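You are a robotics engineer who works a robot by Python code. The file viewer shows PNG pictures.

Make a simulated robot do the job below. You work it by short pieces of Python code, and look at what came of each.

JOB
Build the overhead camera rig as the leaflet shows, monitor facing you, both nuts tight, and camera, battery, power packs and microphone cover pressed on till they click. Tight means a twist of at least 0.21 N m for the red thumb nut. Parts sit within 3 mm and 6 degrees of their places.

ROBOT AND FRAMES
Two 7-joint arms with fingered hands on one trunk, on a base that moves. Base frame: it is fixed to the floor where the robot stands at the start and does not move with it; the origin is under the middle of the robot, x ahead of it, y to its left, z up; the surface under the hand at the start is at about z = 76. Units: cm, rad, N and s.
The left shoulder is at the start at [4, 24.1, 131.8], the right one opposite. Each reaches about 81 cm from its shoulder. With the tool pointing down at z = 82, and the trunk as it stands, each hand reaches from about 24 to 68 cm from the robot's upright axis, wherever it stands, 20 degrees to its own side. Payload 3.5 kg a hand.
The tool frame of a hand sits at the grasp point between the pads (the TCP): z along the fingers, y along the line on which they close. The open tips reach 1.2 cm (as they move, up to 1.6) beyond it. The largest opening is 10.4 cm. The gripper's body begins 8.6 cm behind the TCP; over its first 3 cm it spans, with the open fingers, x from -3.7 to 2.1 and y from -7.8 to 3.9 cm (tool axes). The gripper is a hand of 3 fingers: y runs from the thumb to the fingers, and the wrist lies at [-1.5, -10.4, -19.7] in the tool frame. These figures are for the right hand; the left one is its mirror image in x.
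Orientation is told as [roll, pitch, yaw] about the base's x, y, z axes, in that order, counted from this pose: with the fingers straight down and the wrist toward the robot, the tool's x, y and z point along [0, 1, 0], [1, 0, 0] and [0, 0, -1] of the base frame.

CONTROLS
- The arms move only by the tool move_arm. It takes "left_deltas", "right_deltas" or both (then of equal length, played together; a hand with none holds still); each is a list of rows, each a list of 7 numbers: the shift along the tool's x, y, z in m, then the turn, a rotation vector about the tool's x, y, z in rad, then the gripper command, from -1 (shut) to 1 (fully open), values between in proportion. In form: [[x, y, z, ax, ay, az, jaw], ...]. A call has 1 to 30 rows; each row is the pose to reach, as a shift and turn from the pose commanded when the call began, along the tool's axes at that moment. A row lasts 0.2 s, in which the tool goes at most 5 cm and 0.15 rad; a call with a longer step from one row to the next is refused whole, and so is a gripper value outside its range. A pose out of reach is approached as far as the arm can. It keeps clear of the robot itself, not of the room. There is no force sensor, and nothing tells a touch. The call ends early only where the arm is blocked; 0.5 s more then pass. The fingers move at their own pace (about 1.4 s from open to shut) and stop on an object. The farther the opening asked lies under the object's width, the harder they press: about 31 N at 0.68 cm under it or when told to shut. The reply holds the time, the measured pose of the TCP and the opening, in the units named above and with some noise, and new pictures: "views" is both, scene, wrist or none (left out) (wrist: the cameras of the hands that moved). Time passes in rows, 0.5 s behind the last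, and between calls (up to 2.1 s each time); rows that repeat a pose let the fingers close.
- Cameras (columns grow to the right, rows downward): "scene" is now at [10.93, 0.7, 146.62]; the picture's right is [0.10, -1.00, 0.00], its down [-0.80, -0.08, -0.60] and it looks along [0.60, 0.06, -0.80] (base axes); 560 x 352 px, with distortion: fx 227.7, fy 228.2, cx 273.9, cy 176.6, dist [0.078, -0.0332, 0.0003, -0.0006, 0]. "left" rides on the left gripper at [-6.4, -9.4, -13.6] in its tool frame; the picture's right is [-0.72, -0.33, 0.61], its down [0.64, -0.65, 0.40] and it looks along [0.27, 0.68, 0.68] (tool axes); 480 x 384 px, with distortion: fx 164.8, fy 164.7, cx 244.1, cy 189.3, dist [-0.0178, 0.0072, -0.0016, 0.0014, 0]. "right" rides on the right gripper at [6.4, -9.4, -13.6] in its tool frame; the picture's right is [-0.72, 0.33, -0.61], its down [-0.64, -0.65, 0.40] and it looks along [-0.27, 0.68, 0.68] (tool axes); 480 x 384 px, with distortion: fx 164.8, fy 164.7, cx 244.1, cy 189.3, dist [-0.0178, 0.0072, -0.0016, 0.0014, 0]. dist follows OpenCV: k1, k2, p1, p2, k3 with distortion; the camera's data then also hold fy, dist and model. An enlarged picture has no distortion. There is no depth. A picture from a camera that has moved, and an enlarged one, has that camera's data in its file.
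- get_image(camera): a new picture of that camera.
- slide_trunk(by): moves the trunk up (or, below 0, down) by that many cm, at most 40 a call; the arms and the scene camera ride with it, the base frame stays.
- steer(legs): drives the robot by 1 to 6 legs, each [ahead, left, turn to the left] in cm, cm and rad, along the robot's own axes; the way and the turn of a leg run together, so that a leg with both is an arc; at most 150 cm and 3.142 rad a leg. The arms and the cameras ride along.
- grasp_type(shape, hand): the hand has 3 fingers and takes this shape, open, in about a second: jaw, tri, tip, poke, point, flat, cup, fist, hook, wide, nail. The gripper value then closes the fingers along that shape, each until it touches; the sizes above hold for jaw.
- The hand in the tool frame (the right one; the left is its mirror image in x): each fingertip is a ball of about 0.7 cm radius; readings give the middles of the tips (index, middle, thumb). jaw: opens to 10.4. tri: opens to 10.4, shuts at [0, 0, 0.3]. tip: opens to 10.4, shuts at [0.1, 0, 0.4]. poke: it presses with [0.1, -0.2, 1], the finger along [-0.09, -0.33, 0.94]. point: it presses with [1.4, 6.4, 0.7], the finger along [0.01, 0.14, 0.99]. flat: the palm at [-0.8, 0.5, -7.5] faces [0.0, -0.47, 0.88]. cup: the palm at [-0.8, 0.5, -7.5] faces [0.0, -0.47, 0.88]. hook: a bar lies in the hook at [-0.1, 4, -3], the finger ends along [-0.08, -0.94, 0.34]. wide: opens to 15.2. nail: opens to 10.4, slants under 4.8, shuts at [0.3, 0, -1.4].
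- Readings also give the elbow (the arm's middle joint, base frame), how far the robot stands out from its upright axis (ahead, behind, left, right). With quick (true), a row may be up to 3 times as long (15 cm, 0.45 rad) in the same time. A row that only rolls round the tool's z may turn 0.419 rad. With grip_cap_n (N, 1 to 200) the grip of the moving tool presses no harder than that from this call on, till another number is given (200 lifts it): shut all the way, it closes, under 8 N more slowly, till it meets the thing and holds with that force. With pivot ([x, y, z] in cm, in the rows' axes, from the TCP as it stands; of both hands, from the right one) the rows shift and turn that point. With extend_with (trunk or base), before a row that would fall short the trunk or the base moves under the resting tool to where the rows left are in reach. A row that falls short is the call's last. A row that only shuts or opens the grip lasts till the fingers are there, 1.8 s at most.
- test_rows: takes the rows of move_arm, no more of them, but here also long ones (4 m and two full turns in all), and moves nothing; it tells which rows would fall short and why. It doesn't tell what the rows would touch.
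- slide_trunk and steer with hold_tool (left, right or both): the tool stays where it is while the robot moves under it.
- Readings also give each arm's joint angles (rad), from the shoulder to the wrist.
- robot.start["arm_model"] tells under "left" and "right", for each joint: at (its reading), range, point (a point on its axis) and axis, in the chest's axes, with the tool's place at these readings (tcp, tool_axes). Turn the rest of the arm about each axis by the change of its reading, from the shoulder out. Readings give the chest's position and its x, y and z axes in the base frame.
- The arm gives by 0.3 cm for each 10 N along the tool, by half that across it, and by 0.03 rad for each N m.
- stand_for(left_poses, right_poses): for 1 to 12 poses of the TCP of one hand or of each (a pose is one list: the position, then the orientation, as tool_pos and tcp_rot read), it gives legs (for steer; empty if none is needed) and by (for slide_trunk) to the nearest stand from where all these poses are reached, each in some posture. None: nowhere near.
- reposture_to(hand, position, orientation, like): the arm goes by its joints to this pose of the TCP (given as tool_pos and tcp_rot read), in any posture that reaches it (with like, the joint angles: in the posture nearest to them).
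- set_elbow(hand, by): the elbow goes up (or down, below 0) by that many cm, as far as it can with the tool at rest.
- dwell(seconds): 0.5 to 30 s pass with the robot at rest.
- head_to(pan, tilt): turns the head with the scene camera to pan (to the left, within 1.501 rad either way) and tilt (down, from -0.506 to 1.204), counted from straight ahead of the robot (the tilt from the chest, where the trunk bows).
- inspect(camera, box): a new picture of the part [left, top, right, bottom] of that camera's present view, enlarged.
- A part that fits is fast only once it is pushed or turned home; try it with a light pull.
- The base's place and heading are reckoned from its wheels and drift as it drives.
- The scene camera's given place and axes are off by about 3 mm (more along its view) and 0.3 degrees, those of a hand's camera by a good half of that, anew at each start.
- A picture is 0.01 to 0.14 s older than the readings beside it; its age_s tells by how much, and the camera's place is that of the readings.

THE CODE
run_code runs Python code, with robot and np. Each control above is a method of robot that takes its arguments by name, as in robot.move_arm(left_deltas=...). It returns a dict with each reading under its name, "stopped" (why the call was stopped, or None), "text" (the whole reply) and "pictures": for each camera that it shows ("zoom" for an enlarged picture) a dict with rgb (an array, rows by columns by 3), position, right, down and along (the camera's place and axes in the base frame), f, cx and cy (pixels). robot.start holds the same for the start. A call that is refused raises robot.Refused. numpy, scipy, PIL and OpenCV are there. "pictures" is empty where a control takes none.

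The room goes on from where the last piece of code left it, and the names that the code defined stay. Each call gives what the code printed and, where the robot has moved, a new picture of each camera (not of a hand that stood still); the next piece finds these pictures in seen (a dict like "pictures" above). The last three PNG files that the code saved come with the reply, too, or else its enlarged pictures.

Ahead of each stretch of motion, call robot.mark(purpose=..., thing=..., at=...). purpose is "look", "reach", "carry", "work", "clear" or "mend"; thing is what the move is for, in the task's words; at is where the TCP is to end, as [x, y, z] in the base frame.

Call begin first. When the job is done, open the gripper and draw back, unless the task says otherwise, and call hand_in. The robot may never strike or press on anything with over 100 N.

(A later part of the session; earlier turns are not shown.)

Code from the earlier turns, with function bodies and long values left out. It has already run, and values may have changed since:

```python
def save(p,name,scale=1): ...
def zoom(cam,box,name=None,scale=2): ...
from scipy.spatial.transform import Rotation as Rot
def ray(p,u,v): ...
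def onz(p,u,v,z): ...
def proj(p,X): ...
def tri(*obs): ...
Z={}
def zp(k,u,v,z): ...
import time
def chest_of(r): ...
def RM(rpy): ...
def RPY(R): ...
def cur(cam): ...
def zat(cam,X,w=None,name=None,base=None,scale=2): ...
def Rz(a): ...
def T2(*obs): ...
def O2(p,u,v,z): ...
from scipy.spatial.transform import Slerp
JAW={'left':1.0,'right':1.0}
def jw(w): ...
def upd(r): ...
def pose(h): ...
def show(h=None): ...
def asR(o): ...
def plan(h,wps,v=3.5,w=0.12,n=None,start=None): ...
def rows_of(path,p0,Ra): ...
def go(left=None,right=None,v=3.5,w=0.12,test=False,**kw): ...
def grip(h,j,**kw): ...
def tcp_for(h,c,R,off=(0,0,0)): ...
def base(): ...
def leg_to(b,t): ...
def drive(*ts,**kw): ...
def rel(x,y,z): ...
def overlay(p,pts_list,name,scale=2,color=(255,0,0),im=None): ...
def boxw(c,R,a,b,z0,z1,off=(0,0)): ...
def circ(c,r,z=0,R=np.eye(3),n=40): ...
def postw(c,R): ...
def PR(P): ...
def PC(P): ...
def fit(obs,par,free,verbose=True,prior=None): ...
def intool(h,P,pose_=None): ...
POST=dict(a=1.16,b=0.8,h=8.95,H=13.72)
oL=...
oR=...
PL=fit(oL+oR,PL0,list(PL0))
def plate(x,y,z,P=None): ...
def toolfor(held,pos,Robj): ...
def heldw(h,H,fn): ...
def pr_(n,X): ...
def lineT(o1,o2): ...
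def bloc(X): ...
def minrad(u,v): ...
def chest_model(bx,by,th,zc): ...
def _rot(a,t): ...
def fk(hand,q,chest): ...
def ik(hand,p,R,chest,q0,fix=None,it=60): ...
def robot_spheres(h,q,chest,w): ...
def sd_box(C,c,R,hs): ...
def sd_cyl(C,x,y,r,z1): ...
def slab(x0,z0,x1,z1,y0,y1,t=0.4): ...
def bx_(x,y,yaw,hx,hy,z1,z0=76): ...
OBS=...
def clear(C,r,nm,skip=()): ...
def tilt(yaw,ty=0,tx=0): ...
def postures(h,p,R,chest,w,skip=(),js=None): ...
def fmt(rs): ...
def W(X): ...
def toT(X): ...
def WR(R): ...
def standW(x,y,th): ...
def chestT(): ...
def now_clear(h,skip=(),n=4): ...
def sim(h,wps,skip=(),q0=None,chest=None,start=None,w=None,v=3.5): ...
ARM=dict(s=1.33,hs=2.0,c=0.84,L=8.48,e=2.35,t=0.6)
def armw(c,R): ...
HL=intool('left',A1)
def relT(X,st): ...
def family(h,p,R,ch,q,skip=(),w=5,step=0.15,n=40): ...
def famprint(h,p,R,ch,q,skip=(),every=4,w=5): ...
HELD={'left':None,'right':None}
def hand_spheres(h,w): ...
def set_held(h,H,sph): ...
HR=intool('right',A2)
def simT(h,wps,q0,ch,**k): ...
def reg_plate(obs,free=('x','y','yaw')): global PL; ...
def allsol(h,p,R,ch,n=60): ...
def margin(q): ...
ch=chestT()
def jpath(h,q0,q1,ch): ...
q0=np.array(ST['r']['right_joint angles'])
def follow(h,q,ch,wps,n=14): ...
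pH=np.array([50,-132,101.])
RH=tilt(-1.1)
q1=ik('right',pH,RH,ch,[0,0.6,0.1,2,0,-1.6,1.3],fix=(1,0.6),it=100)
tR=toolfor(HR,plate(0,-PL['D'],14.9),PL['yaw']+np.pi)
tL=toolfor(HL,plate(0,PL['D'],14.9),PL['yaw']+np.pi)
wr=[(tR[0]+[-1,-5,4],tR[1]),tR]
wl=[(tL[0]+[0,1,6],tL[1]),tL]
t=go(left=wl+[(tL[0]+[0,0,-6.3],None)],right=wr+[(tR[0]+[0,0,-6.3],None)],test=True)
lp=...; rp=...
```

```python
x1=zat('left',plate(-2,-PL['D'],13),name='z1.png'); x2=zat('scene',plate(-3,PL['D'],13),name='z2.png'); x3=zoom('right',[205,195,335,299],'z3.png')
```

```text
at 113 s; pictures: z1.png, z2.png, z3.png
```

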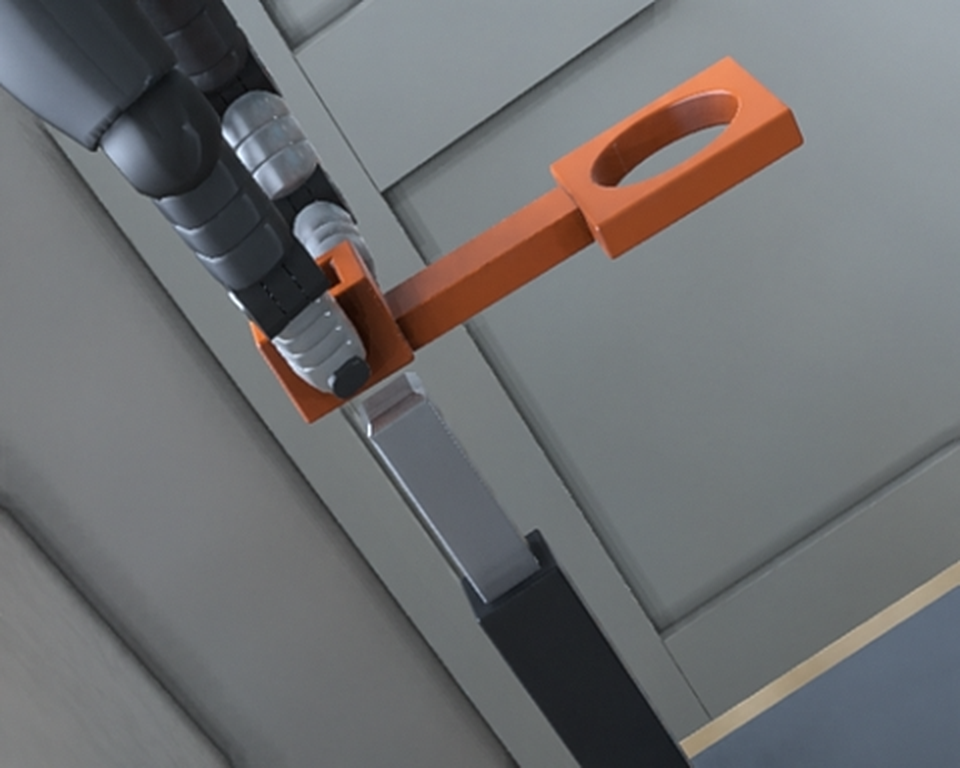

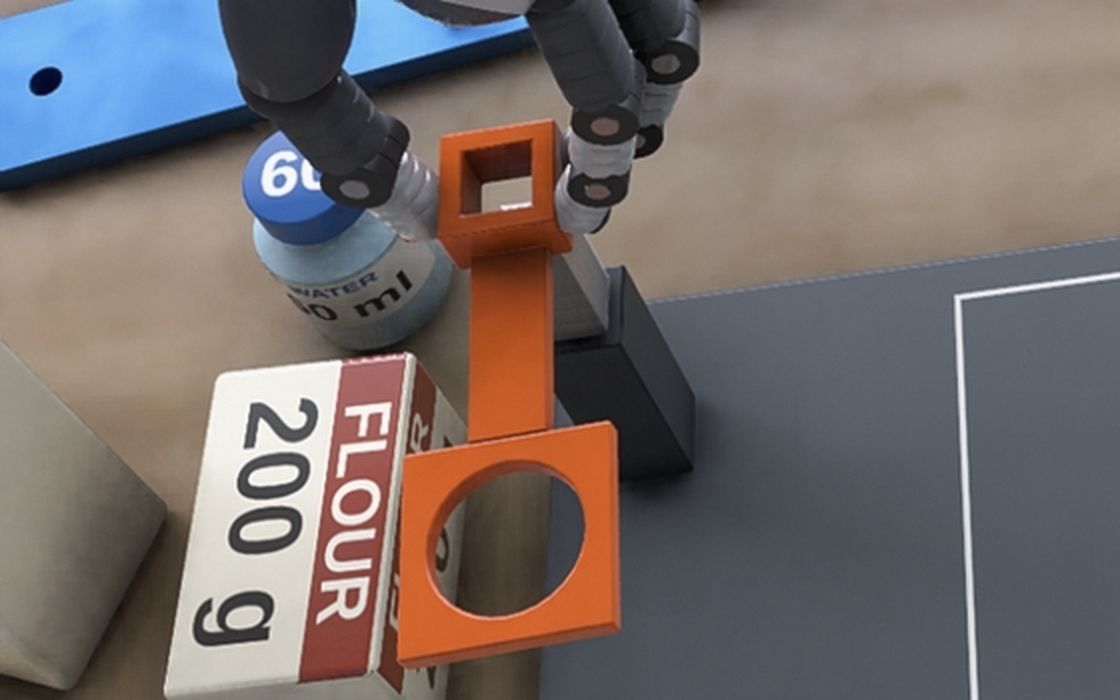

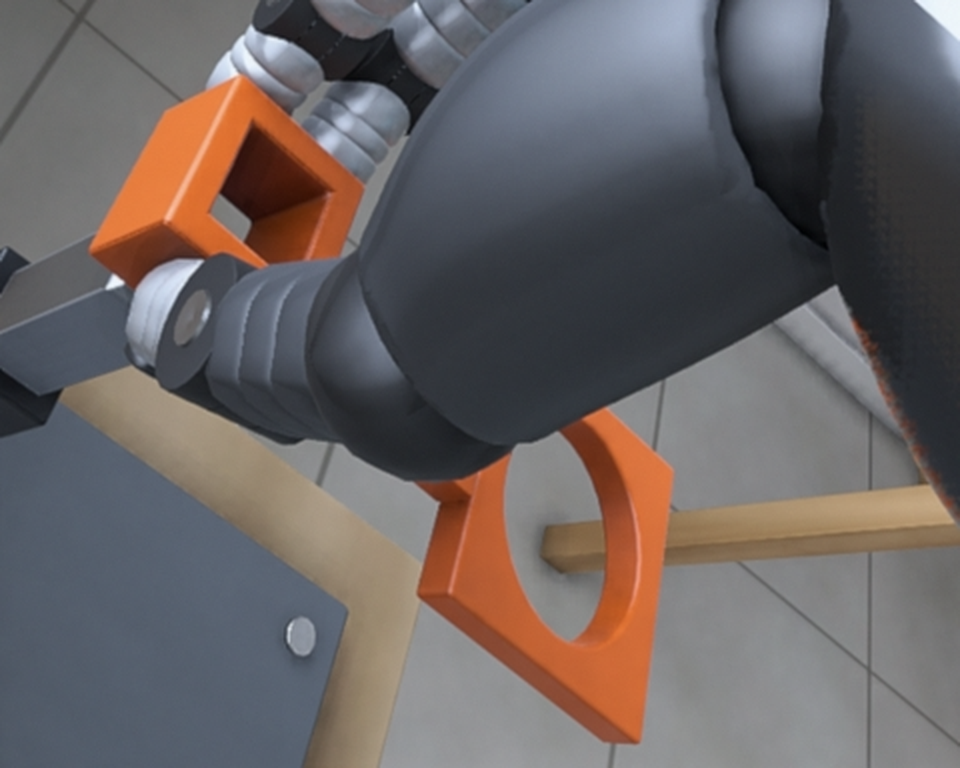

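```python
def Pof(c,R,**kw):
    yaw=np.arctan2(R[1,0]-R[0,1],R[0,0]+R[1,1]); rv=Rot.from_matrix(R@Rz(-yaw)).as_rotvec()
    return dict(kw,x=c[0],y=c[1],z=c[2],yaw=yaw,rx=rv[0],ry=rv[1])
def Pheld(h,H,**kw): p,R=pose(h); return Pof(p+R@H[0],R@H[1],**kw)
F6=['x','y','z','yaw','rx','ry']
PLa=Pheld('left',HL,**ARM); PRa=Pheld('right',HR,**ARM)
oL=[(lp,'-s,s,hs',270,264),(lp,'s,s,hs',456,157),(lp,'s,-s,hs',548,322),(lp,'s,-s,0',594,391),(lp,'-c,c,hs',314,276),(lp,'c,c,hs',438,203),(lp,'c,-c,hs',494,312)]
oLs=[(x2,'-s,-s,hs',440,135),(x2,'-s,s,hs',556,118),(x2,'s,s,hs',555,220),(x2,'s,-s,hs',438,237),(x2,'s,-s,0',459,270),(x2,'s,s,0',570,251),(x2,'L-e,-e,t',404,455),(x2,'L-e,e,t',612,420),(x2,'L+e,e,t',615,624),(x2,'L+e,-e,t',397,660)]
print('LEFT'); aL=fit(oL,PLa,F6,prior={'z':(PLa['z'],.5)}); fit(oLs,PLa,['x','y','yaw','rx','ry'])
def PP(side): c=plate(0,side*PL['D'],0); return dict(POST,x=c[0],y=c[1],z=c[2],yaw=PL['yaw'],rx=0,ry=0)
def top(P,z=14): return PC(P)+PR(P)@[0,0,z]
pL=fit([(lp,'-a,a,h',694,519),(lp,'-a,-a,h',629,393),(lp,'a,a,h',567,594),(lp,'-a,a,0',808,650),(lp,'a,a,0',709,703),(lp,'-a,-a,0',752,540),(lp,'-b,b,h',659,510),(lp,'b,b,h',574,557)],PP(1),['x','y','yaw','rx','ry']); print('top',top(pL))
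pLs=fit([(x2,'-a,-a,h',621,343),(x2,'a,-a,h',623,266),(x2,'-a,-a,0',694,470),(x2,'a,-a,0',695,398),(x2,'-b,-b,h',606,333)],PP(1),['x','y','rx','ry']); print('top',top(pLs))
print('RIGHT')
oR=[(rp,'-s,s,hs',572,166),(rp,'s,s,hs',718,297),(rp,'-s,-s,hs',486,340),(rp,'-s,s,0',481,211),(rp,'-s,-s,0',392,376),(rp,'-c,c,hs',584,221),(rp,'c,c,hs',679,304),(rp,'-c,-c,hs',533,330),(x3,'L-e,-e,t',450,592),(x3,'L-e,-e,0',417,594),(x3,'L+e,-e,t',640,743),(x3,'L+e,-e,0',604,741),(x3,'L+e,e,t',673,468)]
oRx=[(x1,'L+e,-e,t',791,110),(x1,'L+e,-e,0',804,142),(x1,'L+e,e,t',728,56),(x1,'L-e,-e,t',597,226),(x1,'L-e,-e,0',611,258),(x1,'L-e,e,t',552,165),(x1,'s,-s,0',413,358),(x1,'-s,-s,0',309,423),(x1,'s,s,hs',348,239)]
aR=fit(oR,PRa,F6+['t'],prior={'z':(PRa['z'],.5)}); fit(oRx,aR,['x','z','ry','t'])
pR=fit([(rp,'a,a,h',219,495),(rp,'a,-a,h',294,369),(rp,'-a,a,h',338,582),(rp,'a,a,0',27,579),(rp,'a,-a,0',99,474),(rp,'-a,a,0',123,642),(rp,'b,b,h',252,487),(rp,'b,-b,h',303,400),(rp,'-b,b,h',334,546),(rp,'b,b,H',411,416)],PP(-1),['x','y','yaw','rx','ry']); print('top',top(pR))
pRx=fit([(x1,'b,b,H',369,437),(x1,'-b,b,H',429,399),(x1,'b,b,h',486,603),(x1,'-b,b,h',542,567),(x1,'a,a,h',477,621),(x1,'-a,a,h',558,566)],pR,['x','z','ry']); print('top',top(pRx))
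```

```text
Traceback (most recent call last):
  File "code77", line 7, in <module>
    PLa=Pheld('left',HL,**ARM); PRa=Pheld('right',HR,**ARM)
  File "code77", line 5, in Pheld
    def Pheld(h,H,**kw): p,R=pose(h); return Pof(p+R@H[0],R@H[1],**kw)
                                             ~~~^^^^^^^^^^^^^^^^^^^^^^
TypeError: Pof() got multiple values for argument 'c'
at 113 s; pictures: none, as the robot has not moved
```

```python
def Pof(c_,R_,**kw):
    yaw=np.arctan2(R_[1,0]-R_[0,1],R_[0,0]+R_[1,1]); rv=Rot.from_matrix(R_@Rz(-yaw)).as_rotvec()
    return dict(kw,x=c_[0],y=c_[1],z=c_[2],yaw=yaw,rx=rv[0],ry=rv[1])
def Pheld(h_,H_,**kw): p,R=pose(h_); return Pof(p+R@H_[0],R@H_[1],**kw)
_fit=fit
def fit(obs,par,free,verbose=True,prior=None):
    import io,contextlib
    buf=io.StringIO()
    with contextlib.redirect_stdout(buf): P=_fit(obs,par,free,True,prior)
    s=buf.getvalue(); res=np.array(eval(s.split('res cm')[1])); sd=eval(s.split('sd')[1].split('\n')[0].replace('nan','None').replace('inf','None'))
    if verbose: print(' '.join(f"{k}={P[k]:.3f}({sd[k]})" for k in free),'| rms %.3f max %.2f@%d'%(np.sqrt((res**2).mean()),np.abs(res).max(),np.abs(res).max(1).argmax()))
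    return P
PLa=Pheld('left',HL,**ARM); PRa=Pheld('right',HR,**ARM)
oL=[(lp,'-s,s,hs',270,264),(lp,'s,s,hs',456,157),(lp,'s,-s,hs',548,322),(lp,'s,-s,0',594,391),(lp,'-c,c,hs',314,276),(lp,'c,c,hs',438,203),(lp,'c,-c,hs',494,312)]
oLs=[(x2,'-s,-s,hs',440,135),(x2,'-s,s,hs',556,118),(x2,'s,s,hs',555,220),(x2,'s,-s,hs',438,237),(x2,'s,-s,0',459,270),(x2,'s,s,0',570,251),(x2,'L-e,-e,t',404,455),(x2,'L-e,e,t',612,420),(x2,'L+e,e,t',615,624),(x2,'L+e,-e,t',397,660)]
print('LEFT'); aL=fit(oL,PLa,F6,prior={'z':(PLa['z'],.5)}); fit(oLs,PLa,['x','y','yaw','rx','ry'])
def PP(side): c=plate(0,side*PL['D'],0); return dict(POST,x=c[0],y=c[1],z=c[2],yaw=PL['yaw'],rx=0,ry=0)
def top(P,z=14): return PC(P)+PR(P)@[0,0,z]
pL=fit([(lp,'-a,a,h',694,519),(lp,'-a,-a,h',629,393),(lp,'a,a,h',567,594),(lp,'-a,a,0',808,650),(lp,'a,a,0',709,703),(lp,'-a,-a,0',752,540),(lp,'-b,b,h',659,510),(lp,'b,b,h',574,557)],PP(1),['x','y','yaw','rx','ry']); print('top',top(pL))
pLs=fit([(x2,'-a,-a,h',621,343),(x2,'a,-a,h',623,266),(x2,'-a,-a,0',694,470),(x2,'a,-a,0',695,398),(x2,'-b,-b,h',606,333)],PP(1),['x','y','rx','ry']); print('top',top(pLs))
print('RIGHT')
oR=[(rp,'-s,s,hs',572,166),(rp,'s,s,hs',718,297),(rp,'-s,-s,hs',486,340),(rp,'-s,s,0',481,211),(rp,'-s,-s,0',392,376),(rp,'-c,c,hs',584,221),(rp,'c,c,hs',679,304),(rp,'-c,-c,hs',533,330),(x3,'L-e,-e,t',450,592),(x3,'L-e,-e,0',417,594),(x3,'L+e,-e,t',640,743),(x3,'L+e,-e,0',604,741),(x3,'L+e,e,t',673,468)]
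oRx=[(x1,'L+e,-e,t',791,110),(x1,'L+e,-e,0',804,142),(x1,'L+e,e,t',728,56),(x1,'L-e,-e,t',597,226),(x1,'L-e,-e,0',611,258),(x1,'L-e,e,t',552,165),(x1,'s,-s,0',413,358),(x1,'-s,-s,0',309,423),(x1,'s,s,hs',348,239)]
aR=fit(oR,PRa,F6+['t'],prior={'z':(PRa['z'],.5)}); fit(oRx,aR,['x','z','ry','t'])
pR=fit([(rp,'a,a,h',219,495),(rp,'a,-a,h',294,369),(rp,'-a,a,h',338,582),(rp,'a,a,0',27,579),(rp,'a,-a,0',99,474),(rp,'-a,a,0',123,642),(rp,'b,b,h',252,487),(rp,'b,-b,h',303,400),(rp,'-b,b,h',334,546),(rp,'b,b,H',411,416)],PP(-1),['x','y','yaw','rx','ry']); print('top',top(pR))
pRx=fit([(x1,'b,b,H',369,437),(x1,'-b,b,H',429,399),(x1,'b,b,h',486,603),(x1,'-b,b,h',542,567),(x1,'a,a,h',477,621),(x1,'-a,a,h',558,566)],pR,['x','z','ry']); print('top',top(pRx))
```

```text
LEFT
x=66.249(0.033) y=-64.494(0.047) z=92.106(0.053) yaw=-3.032(0.01) rx=0.018(0.018) ry=-0.067(0.017) | rms 0.025 max 0.04@1
x=66.306(0.022) y=-63.923(0.02) yaw=-3.042(0.003) rx=0.060(0.01) ry=-0.057(0.008) | rms 0.031 max 0.05@1
x=66.218(0.018) y=-64.688(0.016) yaw=0.061(0.007) rx=-0.003(0.002) ry=-0.000(0.002) | rms 0.031 max 0.07@6
top [ 66.214 -64.648  91.2  ]
x=66.248(0.022) y=-64.063(0.022) rx=-0.005(0.003) ry=0.006(0.003) | rms 0.028 max 0.05@2
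top [ 66.338 -63.996  91.2  ]
RIGHT
x=68.769(0.023) y=-101.572(0.031) z=92.134(0.043) yaw=-3.083(0.002) rx=0.007(0.006) ry=-0.047(0.003) t=0.703(0.034) | rms 0.024 max 0.07@13
x=68.797(0.01) z=92.050(0.016) ry=-0.051(0.003) t=0.700(0.022) | rms 0.041 max 0.08@8
x=68.349(0.017) y=-101.442(0.016) yaw=0.052(0.007) rx=0.000(0.002) ry=-0.001(0.002) | rms 0.020 max 0.04@1
top [  68.338 -101.446   91.2  ]
x=68.446(0.055) z=77.288(0.012) ry=-0.001(0.005) | rms 0.024 max 0.04@1
top [  68.438 -101.446   91.288]
at 113 s; pictures: none, as the robot has not moved
```

```python
aL.update(rx=0.033,ry=-0.06,yaw=-3.037); aR.update(ry=-0.049); ARM['t']=0.7
HL=intool('left',aL); HR=intool('right',aR)
cL=np.array([66.235,-64.63,0]); cR=np.array([68.36,-101.445,0]); yw=np.pi+0.06
robot.mark(purpose='work',thing='lamp arms onto the posts',at=(cL+[0,0,87.6]).tolist())
go(left=[toolfor(HL,cL+[0,0,91.7],yw),toolfor(HL,cL+[0,0,90.3],yw)],right=[toolfor(HR,cR+[0,0,91.7],yw),toolfor(HR,cR+[0,0,90.3],yw)],v=0.45,w=0.03)
lp=zat('left',plate(0,PL['D'],13),w=110); overlay(lp,heldw('left',HL,armw),'z1.png')
rp=zat('right',plate(0,-PL['D'],13),w=110); overlay(rp,heldw('right',HR,armw),'z2.png')
x1=zat('left',plate(-2,-PL['D'],13),name='z3.png')
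```

```text
left in tool: origin [ 0.51 -0.18  1.35] rot vs upright [-0.019  0.303 -1.539]
right in tool: origin [ 0.02 -0.17  1.49] rot vs upright [-0.002  0.044 -1.579]
left at [66.11, -64.74, 91.73] [-0.305, -0.03, -1.543] w 2.09 err [-0.05  0.04 -0.02]
right at [68.42, -101.56, 91.58] [-0.054, 0.004, -1.505] w 2.15 err [ 0.01  0.05 -0.21]
at 115 s; pictures: scene, right, left, z1.png, z2.png, z3.png
```

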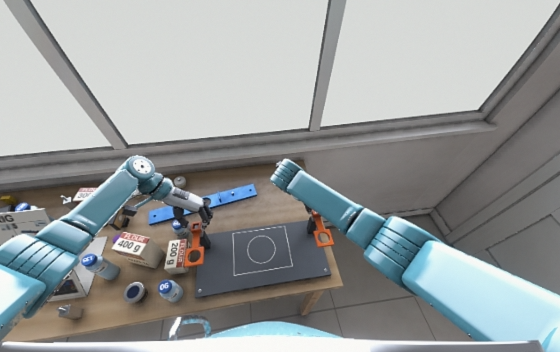

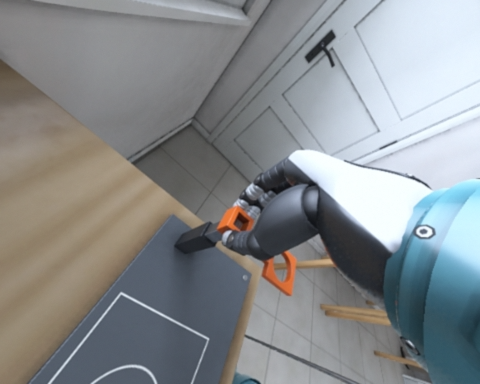

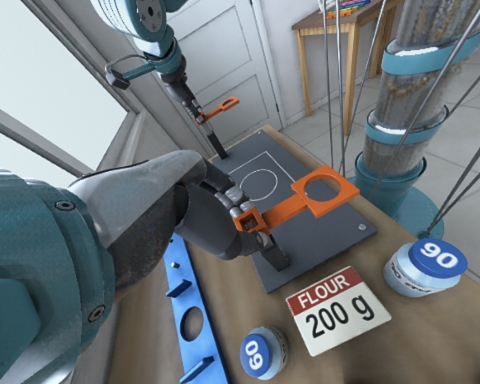

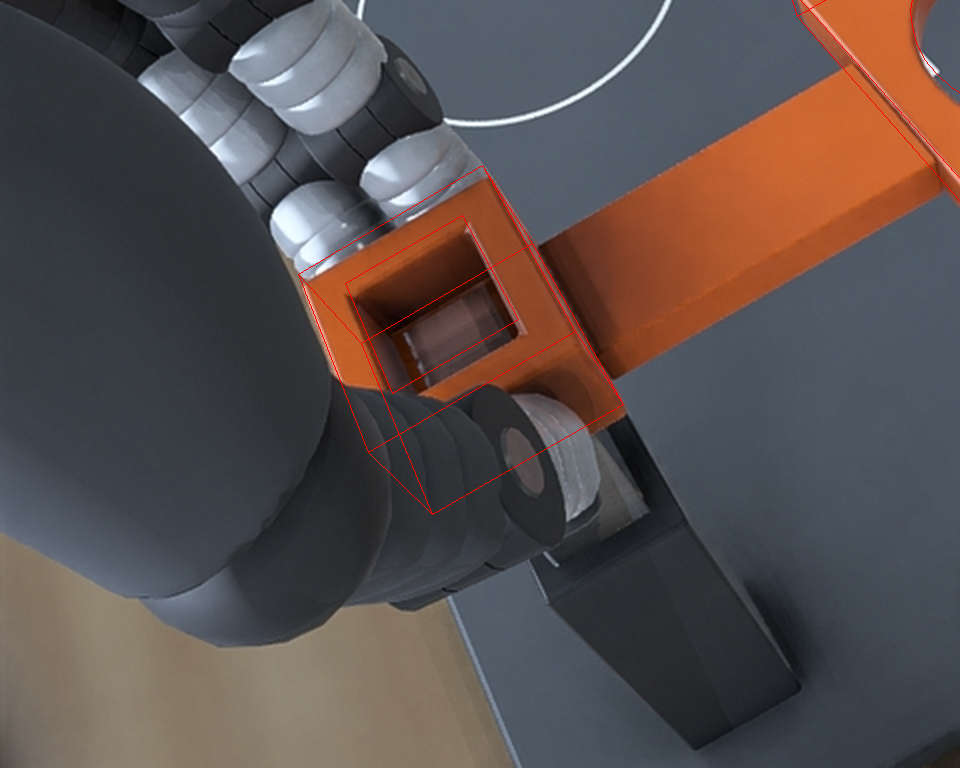

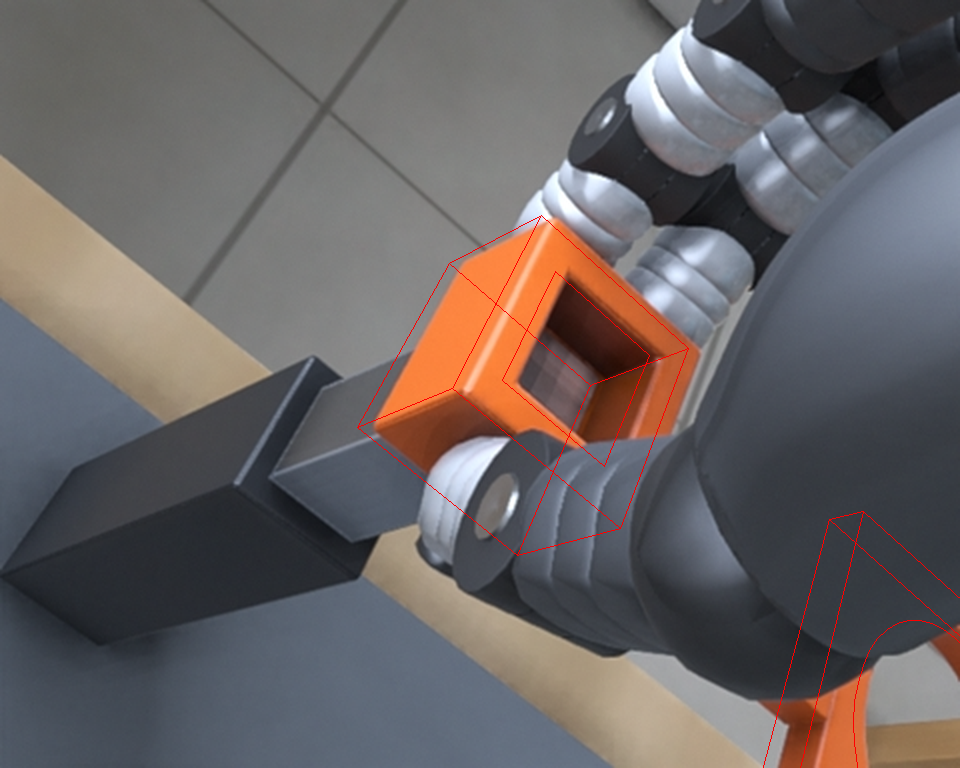

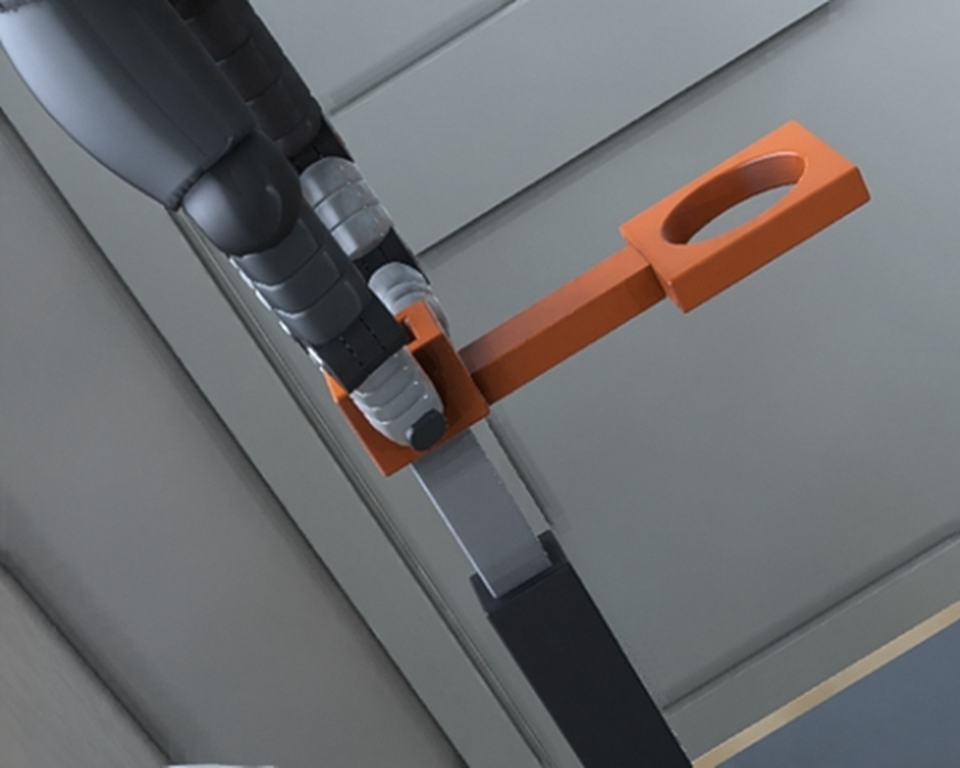

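```python
pl,_=pose('left'); pr,_=pose('right')
go(left=[(pl+[0,0,-4.3],None)],right=[(pr+[0,0,-4.2],None)],v=1.0)
x2=zat('scene',plate(-3,PL['D'],10),name='z1.png'); x1=zat('left',plate(-2,-PL['D'],10),name='z2.png')
```

```text
left at [66.17, -64.75, 87.61] [-0.297, -0.033, -1.542] w 2.09 err [ 0.06 -0.01  0.18]
right at [68.39, -101.54, 87.78] [-0.046, 0.001, -1.502] w 2.19 err [-0.03  0.02  0.4 ]
at 116 s; pictures: scene, right, left, z1.png, z2.png
```

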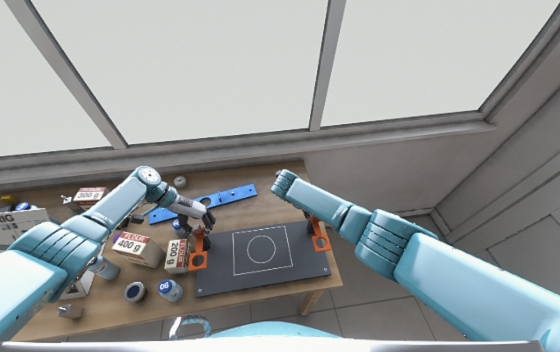

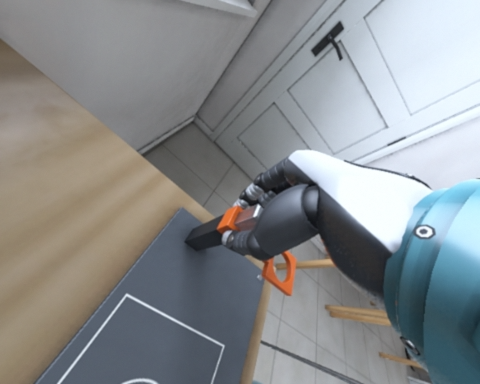

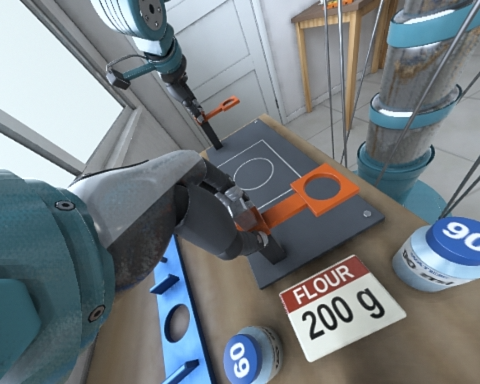

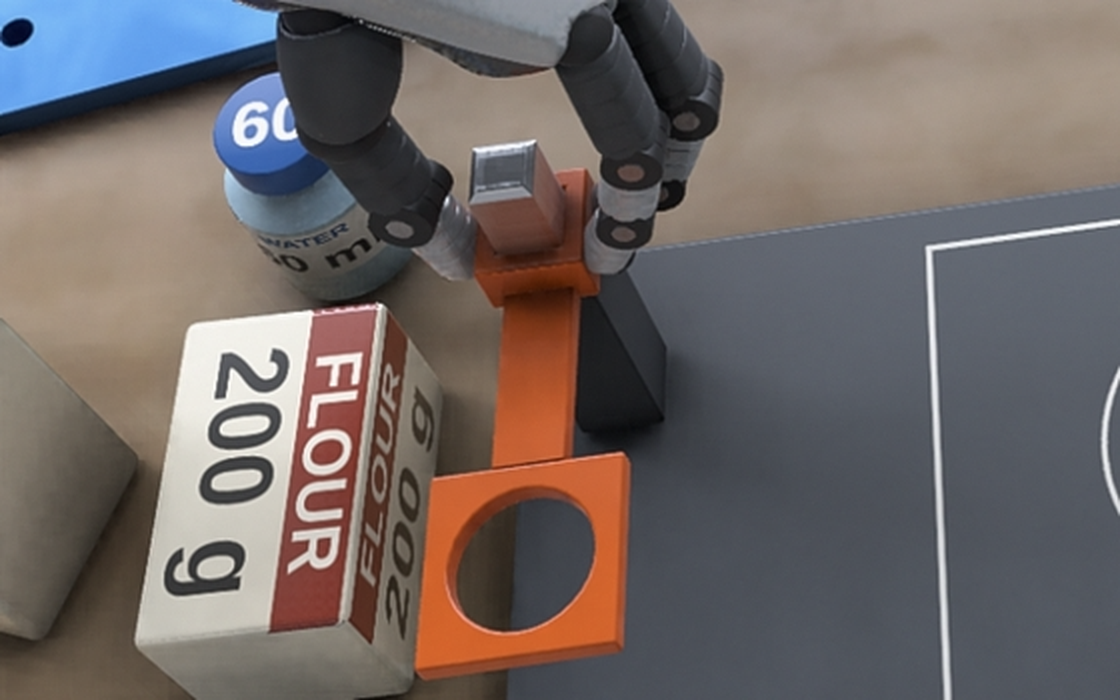

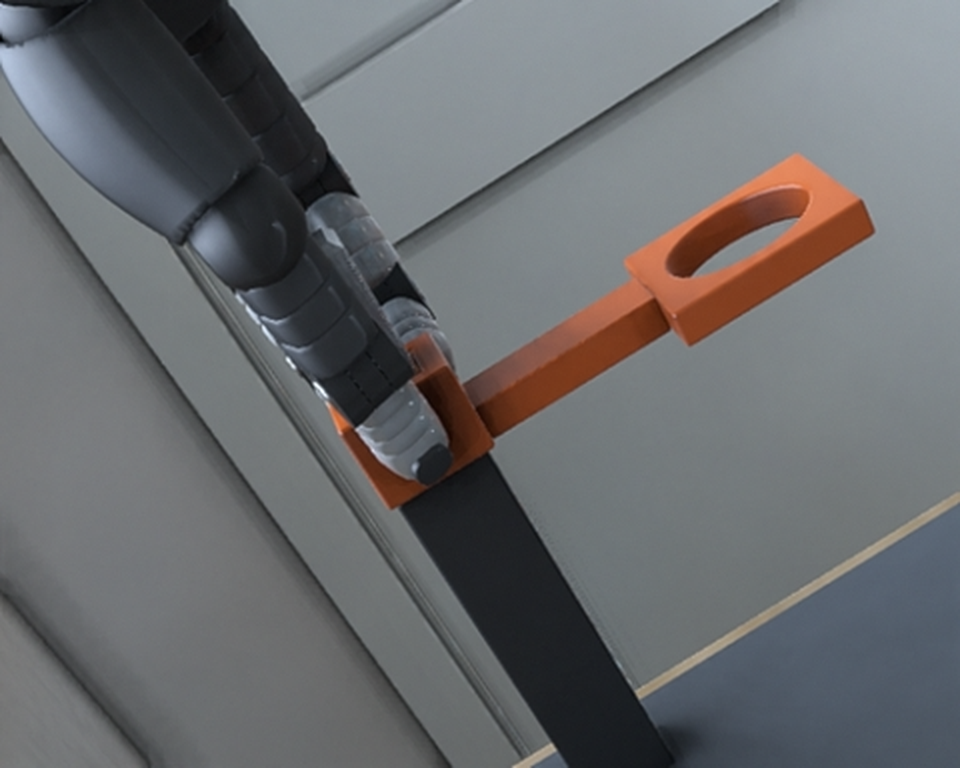

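```python
HELD['left']=HELD['right']=None
w_=Z['w']
print('flour300 top',[T2((w_,u,v),(Z['k'],a,b))[0].round(1) for (u,v),(a,b) in zip(((365,156),(517,290),(471,455),(300,316)),((360,118),(600,135),(530,255),(277,235)))])
TFw=dict(yaw=0.067,t=Rz(0.067)@np.array([0.3,-1.3,0])+[0.09,0.495,0])
def toTw(X): return Rz(-TFw['yaw'])@(np.array(X)-TFw['t'])
for z in(86,87): print(z,[toTw(O2(w_,u,v,z)).round(1) for u,v in((365,156),(517,290),(471,455),(300,316))])
print('bottom',[toTw(O2(w_,u,v,76.2)).round(1) for u,v in((237,152),(177,290))])
print('nut2',toTw(O2(w_,404,121,77.4)),'lamp2',toTw(O2(w_,540,299,80.2)),'lamp1',toTw(O2(w_,775,378,80.2)),'pack1',toTw(O2(w_,276,551,78.8)),'mon',toTw(O2(w_,505,555,82.2)),toTw(O2(w_,524,570,82.2)),'beam hole',toTw(O2(w_,576,706,77.4)))
print('up2 bottom',[toTw(O2(ra_,u,v,76.2)).round(1) for ra_,u,v in((w_,95,112),(w_,83,181))],'top',[[toTw(O2(w_,u,v,z)).round(1) for u,v in((164,111),(150,190))] for z in(82,82.5,83)])
v_=Z['v']; print('cam',[toTw(O2(v_,u,v,79.8)).round(1) for u,v in((262,210),(779,378),(660,613),(66,460))],'batt',[toTw(O2(v_,u,v,79.8)).round(1) for u,v in((727,122),(827,202),(783,241),(680,161))])
```

```text
flour300 top [array([ 88.5, -19.6,  86.3]), array([ 88.1, -28.2,  86.2]), array([ 82.9, -28.1,  86. ]), array([ 83.3, -19.3,  86.1])]
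86 [array([ 86.9, -25. ,  86. ]), array([ 85.9, -33.6,  86. ]), array([ 80.7, -33. ,  86. ]), array([ 81.7, -24.3,  86. ])]
87 [array([ 86.6, -24.3,  87. ]), array([ 85.6, -32.7,  87. ]), array([ 80.6, -32. ,  87. ]), array([ 81.6, -23.6,  87. ])]
bottom [array([ 87.1, -25.6,  76.2]), array([ 81.9, -25.2,  76.2])]
nut2 [ 91.569 -32.768  77.4  ] lamp2 [ 87.55  -40.547  80.2  ] lamp1 [ 90.264 -57.313  80.2  ] pack1 [ 76.315 -31.414  78.8  ] mon [ 79.016 -39.161  82.2  ] [ 78.891 -40.26   82.2  ] beam hole [ 76.135 -49.348  77.4  ]
up2 bottom [array([ 85.6, -18.7,  76.2]), array([ 83.4, -19.5,  76.2])] top [[array([ 85.6, -18.6,  82. ]), array([ 83.3, -19.4,  82. ])], [array([ 85.5, -18.4,  82.5]), array([ 83.2, -19.1,  82.5])], [array([ 85.4, -18.2,  83. ]), array([ 83.1, -18.9,  83. ])]]
cam [array([85.3, 11.7, 79.8]), array([87.9,  1.4, 79.8]), array([82.6, -0. , 79.8]), array([80. , 10.4, 79.8])] batt [array([92.3,  6.5, 79.8]), array([92. ,  3.3, 79.8]), array([90.6,  3.5, 79.8]), array([90.8,  6.6, 79.8])]
at 116 s; pictures: none, as the robot has not moved
```

```python
OBS.update(fl300=bx_(84,-29.2,-0.1,2.7,4.4,86.2),up2=bx_(84.9,-20.2,0.33,1.2,1.2,85),cam=bx_(83.9,5.9,0.245,2.75,5.4,79.9),batt=bx_(91.4,5,-0.08,.75,1.6,79.9),
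 lamp2=('cyl',87.6,-40.4,2.2,80),lamp1=('cyl',90.5,-57.4,2.2,80),mon=bx_(76,-39,-0.1,3.6,1,82.2),armL=bx_(56.5,-68.9,0,6.2,2.4,88.3,86),armR=bx_(56.5,-105.9,0,6.2,2.4,88.3,86))
def search(c,hands,yaws,tilts=(0,),skip=(),w=4.6,zcs=(132,),off=(-0.12,-0.2,0.35),bx=21.5,top=10,txs=(0,),ths=(0,0.3,0.6,0.9,1.2),dys=(-25,-15,-5,5,15,25)):
    res=[]
    for h in hands:
        sg=1 if h=='right' else -1
        for yaw in yaws:
          for ty in tilts:
           for tx in txs:
            R=tilt(yaw,ty,tx); p=tcp_for(h,c,R,off); s=hand_spheres(h,w)
            ch_=min(clear(p+[0,0,dz]+s[:,:3]@R.T,s[:,3],['hand']*(len(s)-3)+['cam']*3,skip)[0] for dz in(0,3,6,10,15,20))
            if ch_[0]<0.3: print(h,round(yaw,2),ty,tx,'hand hits',ch_); continue
            best=[]
            for th in ths:
              for dy in dys:
                for zc in zcs:
                    by=c[1]+dy+sg*24*np.cos(th); ch=chest_model(bx,by,sg*th,zc)
                    wr=p+R@np.array([-1.5*sg,-10.4,-19.7]); sh=ch[0]+ch[1]@np.array([2,-24*sg,0])
                    if np.linalg.norm(wr-sh)>56: continue
                    q=np.array([0.5,0.7,-0.6,1.2,0,-0.8,1.0])
                    for j3 in(-0.3,-0.8,-1.3):
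                        q1=ik(h,p,R,ch,q,fix=(2,j3),it=40)
                        if q1 is None: continue
                        q=q1; C,r_,nm=robot_spheres(h,q,ch,w); k=[i for i,n in enumerate(nm) if n not in('hand','cam')]
                        ca=clear(C[k],r_[k],[nm[i] for i in k],skip)[0]
                        if margin(q)>0.15: best.append((min(ca[0],4.5)-0.8*th+0.6*j3,ca,(bx,round(by),sg*th,zc),q.round(2).tolist()))
            best.sort(key=lambda x:-x[0]); print(h,round(yaw,2),ty,tx,'hand',ch_)
            for b in best[:2]: print('     ',b[1:])
t0=time.time()
search([84.9,-20.2,80.8],('left','right'),(0.33,-1.24,1.9),(0,-0.25,0.25),skip=('up2',))
print(time.time()-t0)
```

```text
left 0.33 0 0 hand (1.2, 'fl300', 'hand')
      ((1.4, 'leaflet', 'wrist'), (21.5, -50, -0.9, 132), [-0.83, 1.43, -0.3, 1.44, 0.07, -0.53, 2.48])
      ((1.4, 'leaflet', 'wrist'), (21.5, -50, -0.9, 132), [-0.43, 1.5, -0.8, 1.44, 0.02, -0.53, 2.65])
left 0.33 -0.25 0 hand hits (0.0, 'b150', 'hand')
left 0.33 0.25 0 hand hits (-0.3, 'fl300', 'hand')
left -1.24 0 0 hand hits (-0.4, 'fl300', 'hand')
left -1.24 -0.25 0 hand hits (-0.0, 'fl300', 'hand')
left -1.24 0.25 0 hand hits (-0.7, 'fl300', 'hand')
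left 1.9 0 0 hand hits (-0.3, 'fl300', 'hand')
left 1.9 -0.25 0 hand hits (-0.8, 'fl300', 'hand')
left 1.9 0.25 0 hand hits (0.2, 'fl300', 'hand')
right 0.33 0 0 hand (1.7, 'fl300', 'hand')
      ((3.1, 'leaflet', 'fore'), (21.5, -17, 1.2, 132), [-0.86, 1.46, -0.3, 1.65, -0.24, -0.6, 2.47])
      ((3.2, 'leaflet', 'fore'), (21.5, -17, 1.2, 132), [-0.43, 1.52, -0.8, 1.65, -0.28, -0.62, 2.6])
right 0.33 -0.25 0 hand (1.3, 'b150', 'hand')
      ((1.8, 'leaflet', 'fore'), (21.5, -7, 1.2, 132), [-0.62, 1.55, -0.8, 1.66, -0.25, -0.76, 2.54])
      ((1.3, 'leaflet', 'wrist'), (21.5, -17, 1.2, 132), [-0.66, 1.33, -0.3, 1.7, 0.08, -0.88, 1.87])
right 0.33 0.25 0 hand hits (0.2, 'fl300', 'hand')
right -1.24 0 0 hand hits (-0.5, 'fl300', 'hand')
right -1.24 -0.25 0 hand hits (-0.1, 'fl300', 'hand')
right -1.24 0.25 0 hand hits (-0.8, 'fl300', 'hand')
right 1.9 0 0 hand hits (-0.5, 'fl300', 'hand')
right 1.9 -0.25 0 hand hits (-1.1, 'fl300', 'hand')
right 1.9 0.25 0 hand hits (-0.1, 'fl300', 'hand')
1.0676827430725098
at 116 s; pictures: none, as the robot has not moved
```

```python
R=tilt(0.33); p=tcp_for('right',[84.9,-20.2,81.0],R,(-0.12,-0.2,0.35))
for th in(0.7,0.9,1.1):
  for by in(-24,-14,-4):
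    out=[]
    for zc in(132,138):
      ch=chest_model(21.5,by,th,zc); q=np.array([0.5,1.2,-1,1.4,0,-.6,1.8])
      for j3 in(-1.0,-1.6,-2.1):
        q1=ik('right',p,R,ch,q,fix=(2,j3))
        if q1 is None: continue
        q=q1; C,r_,nm=robot_spheres('right',q,ch,4.6); k=[i for i,n in enumerate(nm) if n=='fore']
        out.append((zc,j3,clear(C[k],r_[k],['f']*9)[0][0],clear(C,r_,nm,[o for o in OBS if o!='leaflet'])[0][0],q[[0,1,3,6]].round(1).tolist()))
    print(th,by,*out,sep='\n     ')
```

```text
0.7
     -24
     (132, -1.0, -0.1, -0.1, [0.6, 0.8, 1.3, 1.2])
     (132, -1.6, 2.0, 2.0, [0.9, 0.9, 1.3, 1.5])
     (132, -2.1, 2.7, 2.5, [1.2, 0.8, 1.3, 1.8])
     (138, -1.0, 0.0, 0.0, [0.6, 0.6, 1.0, 1.1])
     (138, -1.6, 1.7, 1.7, [0.8, 0.7, 1.0, 1.5])
     (138, -2.1, 2.4, 2.4, [1.1, 0.6, 1.0, 1.9])
0.7
     -14
     (132, -1.0, 0.6, 0.6, [0.5, 1.0, 1.4, 1.2])
     (132, -1.6, 1.9, 1.9, [0.9, 1.1, 1.4, 1.6])
     (132, -2.1, 2.6, 2.5, [1.2, 1.1, 1.4, 1.9])
     (138, -1.0, 0.6, 0.6, [0.4, 0.9, 1.1, 1.2])
     (138, -1.6, 1.9, 1.9, [0.8, 0.9, 1.1, 1.7])
     (138, -2.1, 2.5, 2.5, [1.0, 0.9, 1.1, 2.1])
0.7
     -4
     (132, -1.0, 1.0, 1.0, [0.3, 1.2, 1.4, 1.4])
     (132, -1.6, 1.8, 1.8, [0.7, 1.3, 1.4, 1.7])
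     (132, -2.1, 2.4, 2.4, [1.1, 1.3, 1.4, 2.1])
     (138, -1.0, 0.8, 0.8, [0.3, 1.0, 1.1, 1.3])
     (138, -1.6, 1.9, 1.9, [0.6, 1.1, 1.1, 2.0])
     (138, -2.1, 2.4, 2.4, [0.9, 1.0, 1.1, 2.5])
0.9
     -24
     (132, -1.0, 2.0, 2.0, [0.4, 1.1, 1.5, 1.5])
     (132, -1.6, 2.8, 2.4, [0.8, 1.1, 1.5, 1.8])
     (132, -2.1, 3.0, 2.7, [1.2, 1.1, 1.5, 2.0])
     (138, -1.0, 1.6, 1.6, [0.4, 0.9, 1.2, 1.5])
     (138, -1.6, 2.6, 2.5, [0.7, 1.0, 1.2, 1.9])
     (138, -2.1, 2.9, 2.8, [1.0, 0.9, 1.2, 2.2])
0.9
     -14
     (132, -1.0, 2.4, 2.4, [0.2, 1.3, 1.6, 1.7])
     (132, -1.6, 2.7, 2.6, [0.7, 1.3, 1.6, 2.0])
     (132, -2.1, 2.9, 2.8, [1.1, 1.3, 1.6, 2.2])
     (138, -1.0, 2.0, 2.0, [0.2, 1.1, 1.3, 1.7])
     (138, -1.6, 2.6, 2.6, [0.6, 1.1, 1.3, 2.1])
     (138, -2.1, 2.8, 2.8, [0.9, 1.1, 1.3, 2.5])
0.9
     -4
     (132, -1.0, 2.5, 2.5, [-0.0, 1.5, 1.5, 2.3])
     (132, -1.6, 2.6, 2.6, [0.5, 1.5, 1.5, 2.4])
     (132, -2.1, 2.7, 2.7, [0.9, 1.5, 1.5, 2.6])
     (138, -1.0, 2.3, 2.3, [0.0, 1.2, 1.2, 2.2])
     (138, -1.6, 2.6, 2.6, [0.4, 1.3, 1.2, 2.6])
     (138, -2.1, 2.8, 2.8, [0.8, 1.2, 1.2, 2.9])
1.1
     -24
     (132, -1.0, 3.0, 2.5, [0.2, 1.3, 1.6, 1.9])
     (132, -1.6, 3.1, 2.7, [0.7, 1.4, 1.6, 2.1])
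     (132, -2.1, 3.2, 2.9, [1.1, 1.3, 1.6, 2.3])
     (138, -1.0, 2.7, 2.5, [0.2, 1.1, 1.3, 1.9])
     (138, -1.6, 3.0, 2.8, [0.6, 1.2, 1.3, 2.2])
     (138, -2.1, 3.2, 3.2, [0.9, 1.1, 1.3, 2.5])
1.1
     -14
     (132, -1.0, 3.1, 3.1, [-0.1, 1.5, 1.6, 2.4])
     (132, -1.6, 3.1, 3.1, [0.4, 1.5, 1.6, 2.5])
     (132, -2.1, 3.2, 3.2, [0.9, 1.5, 1.6, 2.6])
     (138, -1.0, 2.8, 2.8, [-0.1, 1.3, 1.4, 2.3])
     (138, -1.6, 3.0, 3.0, [0.4, 1.3, 1.4, 2.6])
     (138, -2.1, 3.2, 3.2, [0.7, 1.3, 1.4, 2.8])
1.1
     -4
     (138, -1.0, 2.8, 2.8, [-0.3, 1.3, 1.3, 3.0])
at 116 s; pictures: none, as the robot has not moved
```

```python
def release(w={'left':4.8,'right':4.8},up=0.25,n=2):
    a={}
    for h,x in w.items():
        p,R=pose(h); d=R.T@np.array([0,0,up/100]); a[h+'_deltas']=[[*map(float,d),0,0,0,jw(x)]]*n; JAW[h]=jw(x); HELD[h]=None
    r=upd(robot.move_arm(**a)); print({h:(r[h+'_width'],r[h+'_tool_pos']) for h in w}); return r
robot.mark(purpose='clear',thing='lamp arms',at=rel(36,23,102).tolist())
release()
pl,Rl=pose('left'); pr,Rr_=pose('right'); hd=base()[2]
go(left=[(pl+[0,0,7.5],None),(rel(40,22,101),hd-0.5),(rel(35,23,101),hd)],right=[(pr+[0,0,7.5],None),(rel(44,-22,102),hd-0.6),(rel(42,-26,103),hd-0.3)],w=0.135)
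V=zoom('scene',[185,190,355,296],'z1.png')
robot.mark(purpose='reach',thing='first upper post',at=W([46.8,-34.2,81]).tolist())
r=drive(standW(14,-57,0))
ua=[zat('left',W([46.8,-34.5,80]),name='z2.png'),zat('scene',W([46.8,-34.5,80]),name='z3.png')]
```

```text
{'left': (2.91, [66.12, -64.75, 87.59]), 'right': (2.97, [68.29, -101.7, 87.75])}
left at [60.47, -63.7, 101.16] [-0.006, -0.002, -0.084] w 4.69 err [0.2  0.03 0.16]
right at [63.11, -112.9, 103.07] [-0.005, -0.002, -0.386] w 4.75 err [-0.02  0.24  0.07]
left [51.94, -31.12, 101.16] [-0.006, 0.0, 0.056] w 4.69 q [-0.15, 0.517, -0.276, 2.295, 0.129, -1.367, 0.545] el [17.61, -18.14, 113.74]
right [61.64, -79.48, 103.1] [-0.006, -0.002, -0.246] w 4.75 q [0.834, 0.976, -1.318, 2.108, 0.365, -1.384, 1.515] el [38.4, -102.67, 127.62]
t 123.4 base [18.46, -56.59, 0.053] chest [19.18, -56.17, 140.39] out [48.2, 24.0, 45.2, 54.1]
at 123 s; pictures: scene, right, left, z1.png, z2.png, z3.png
```

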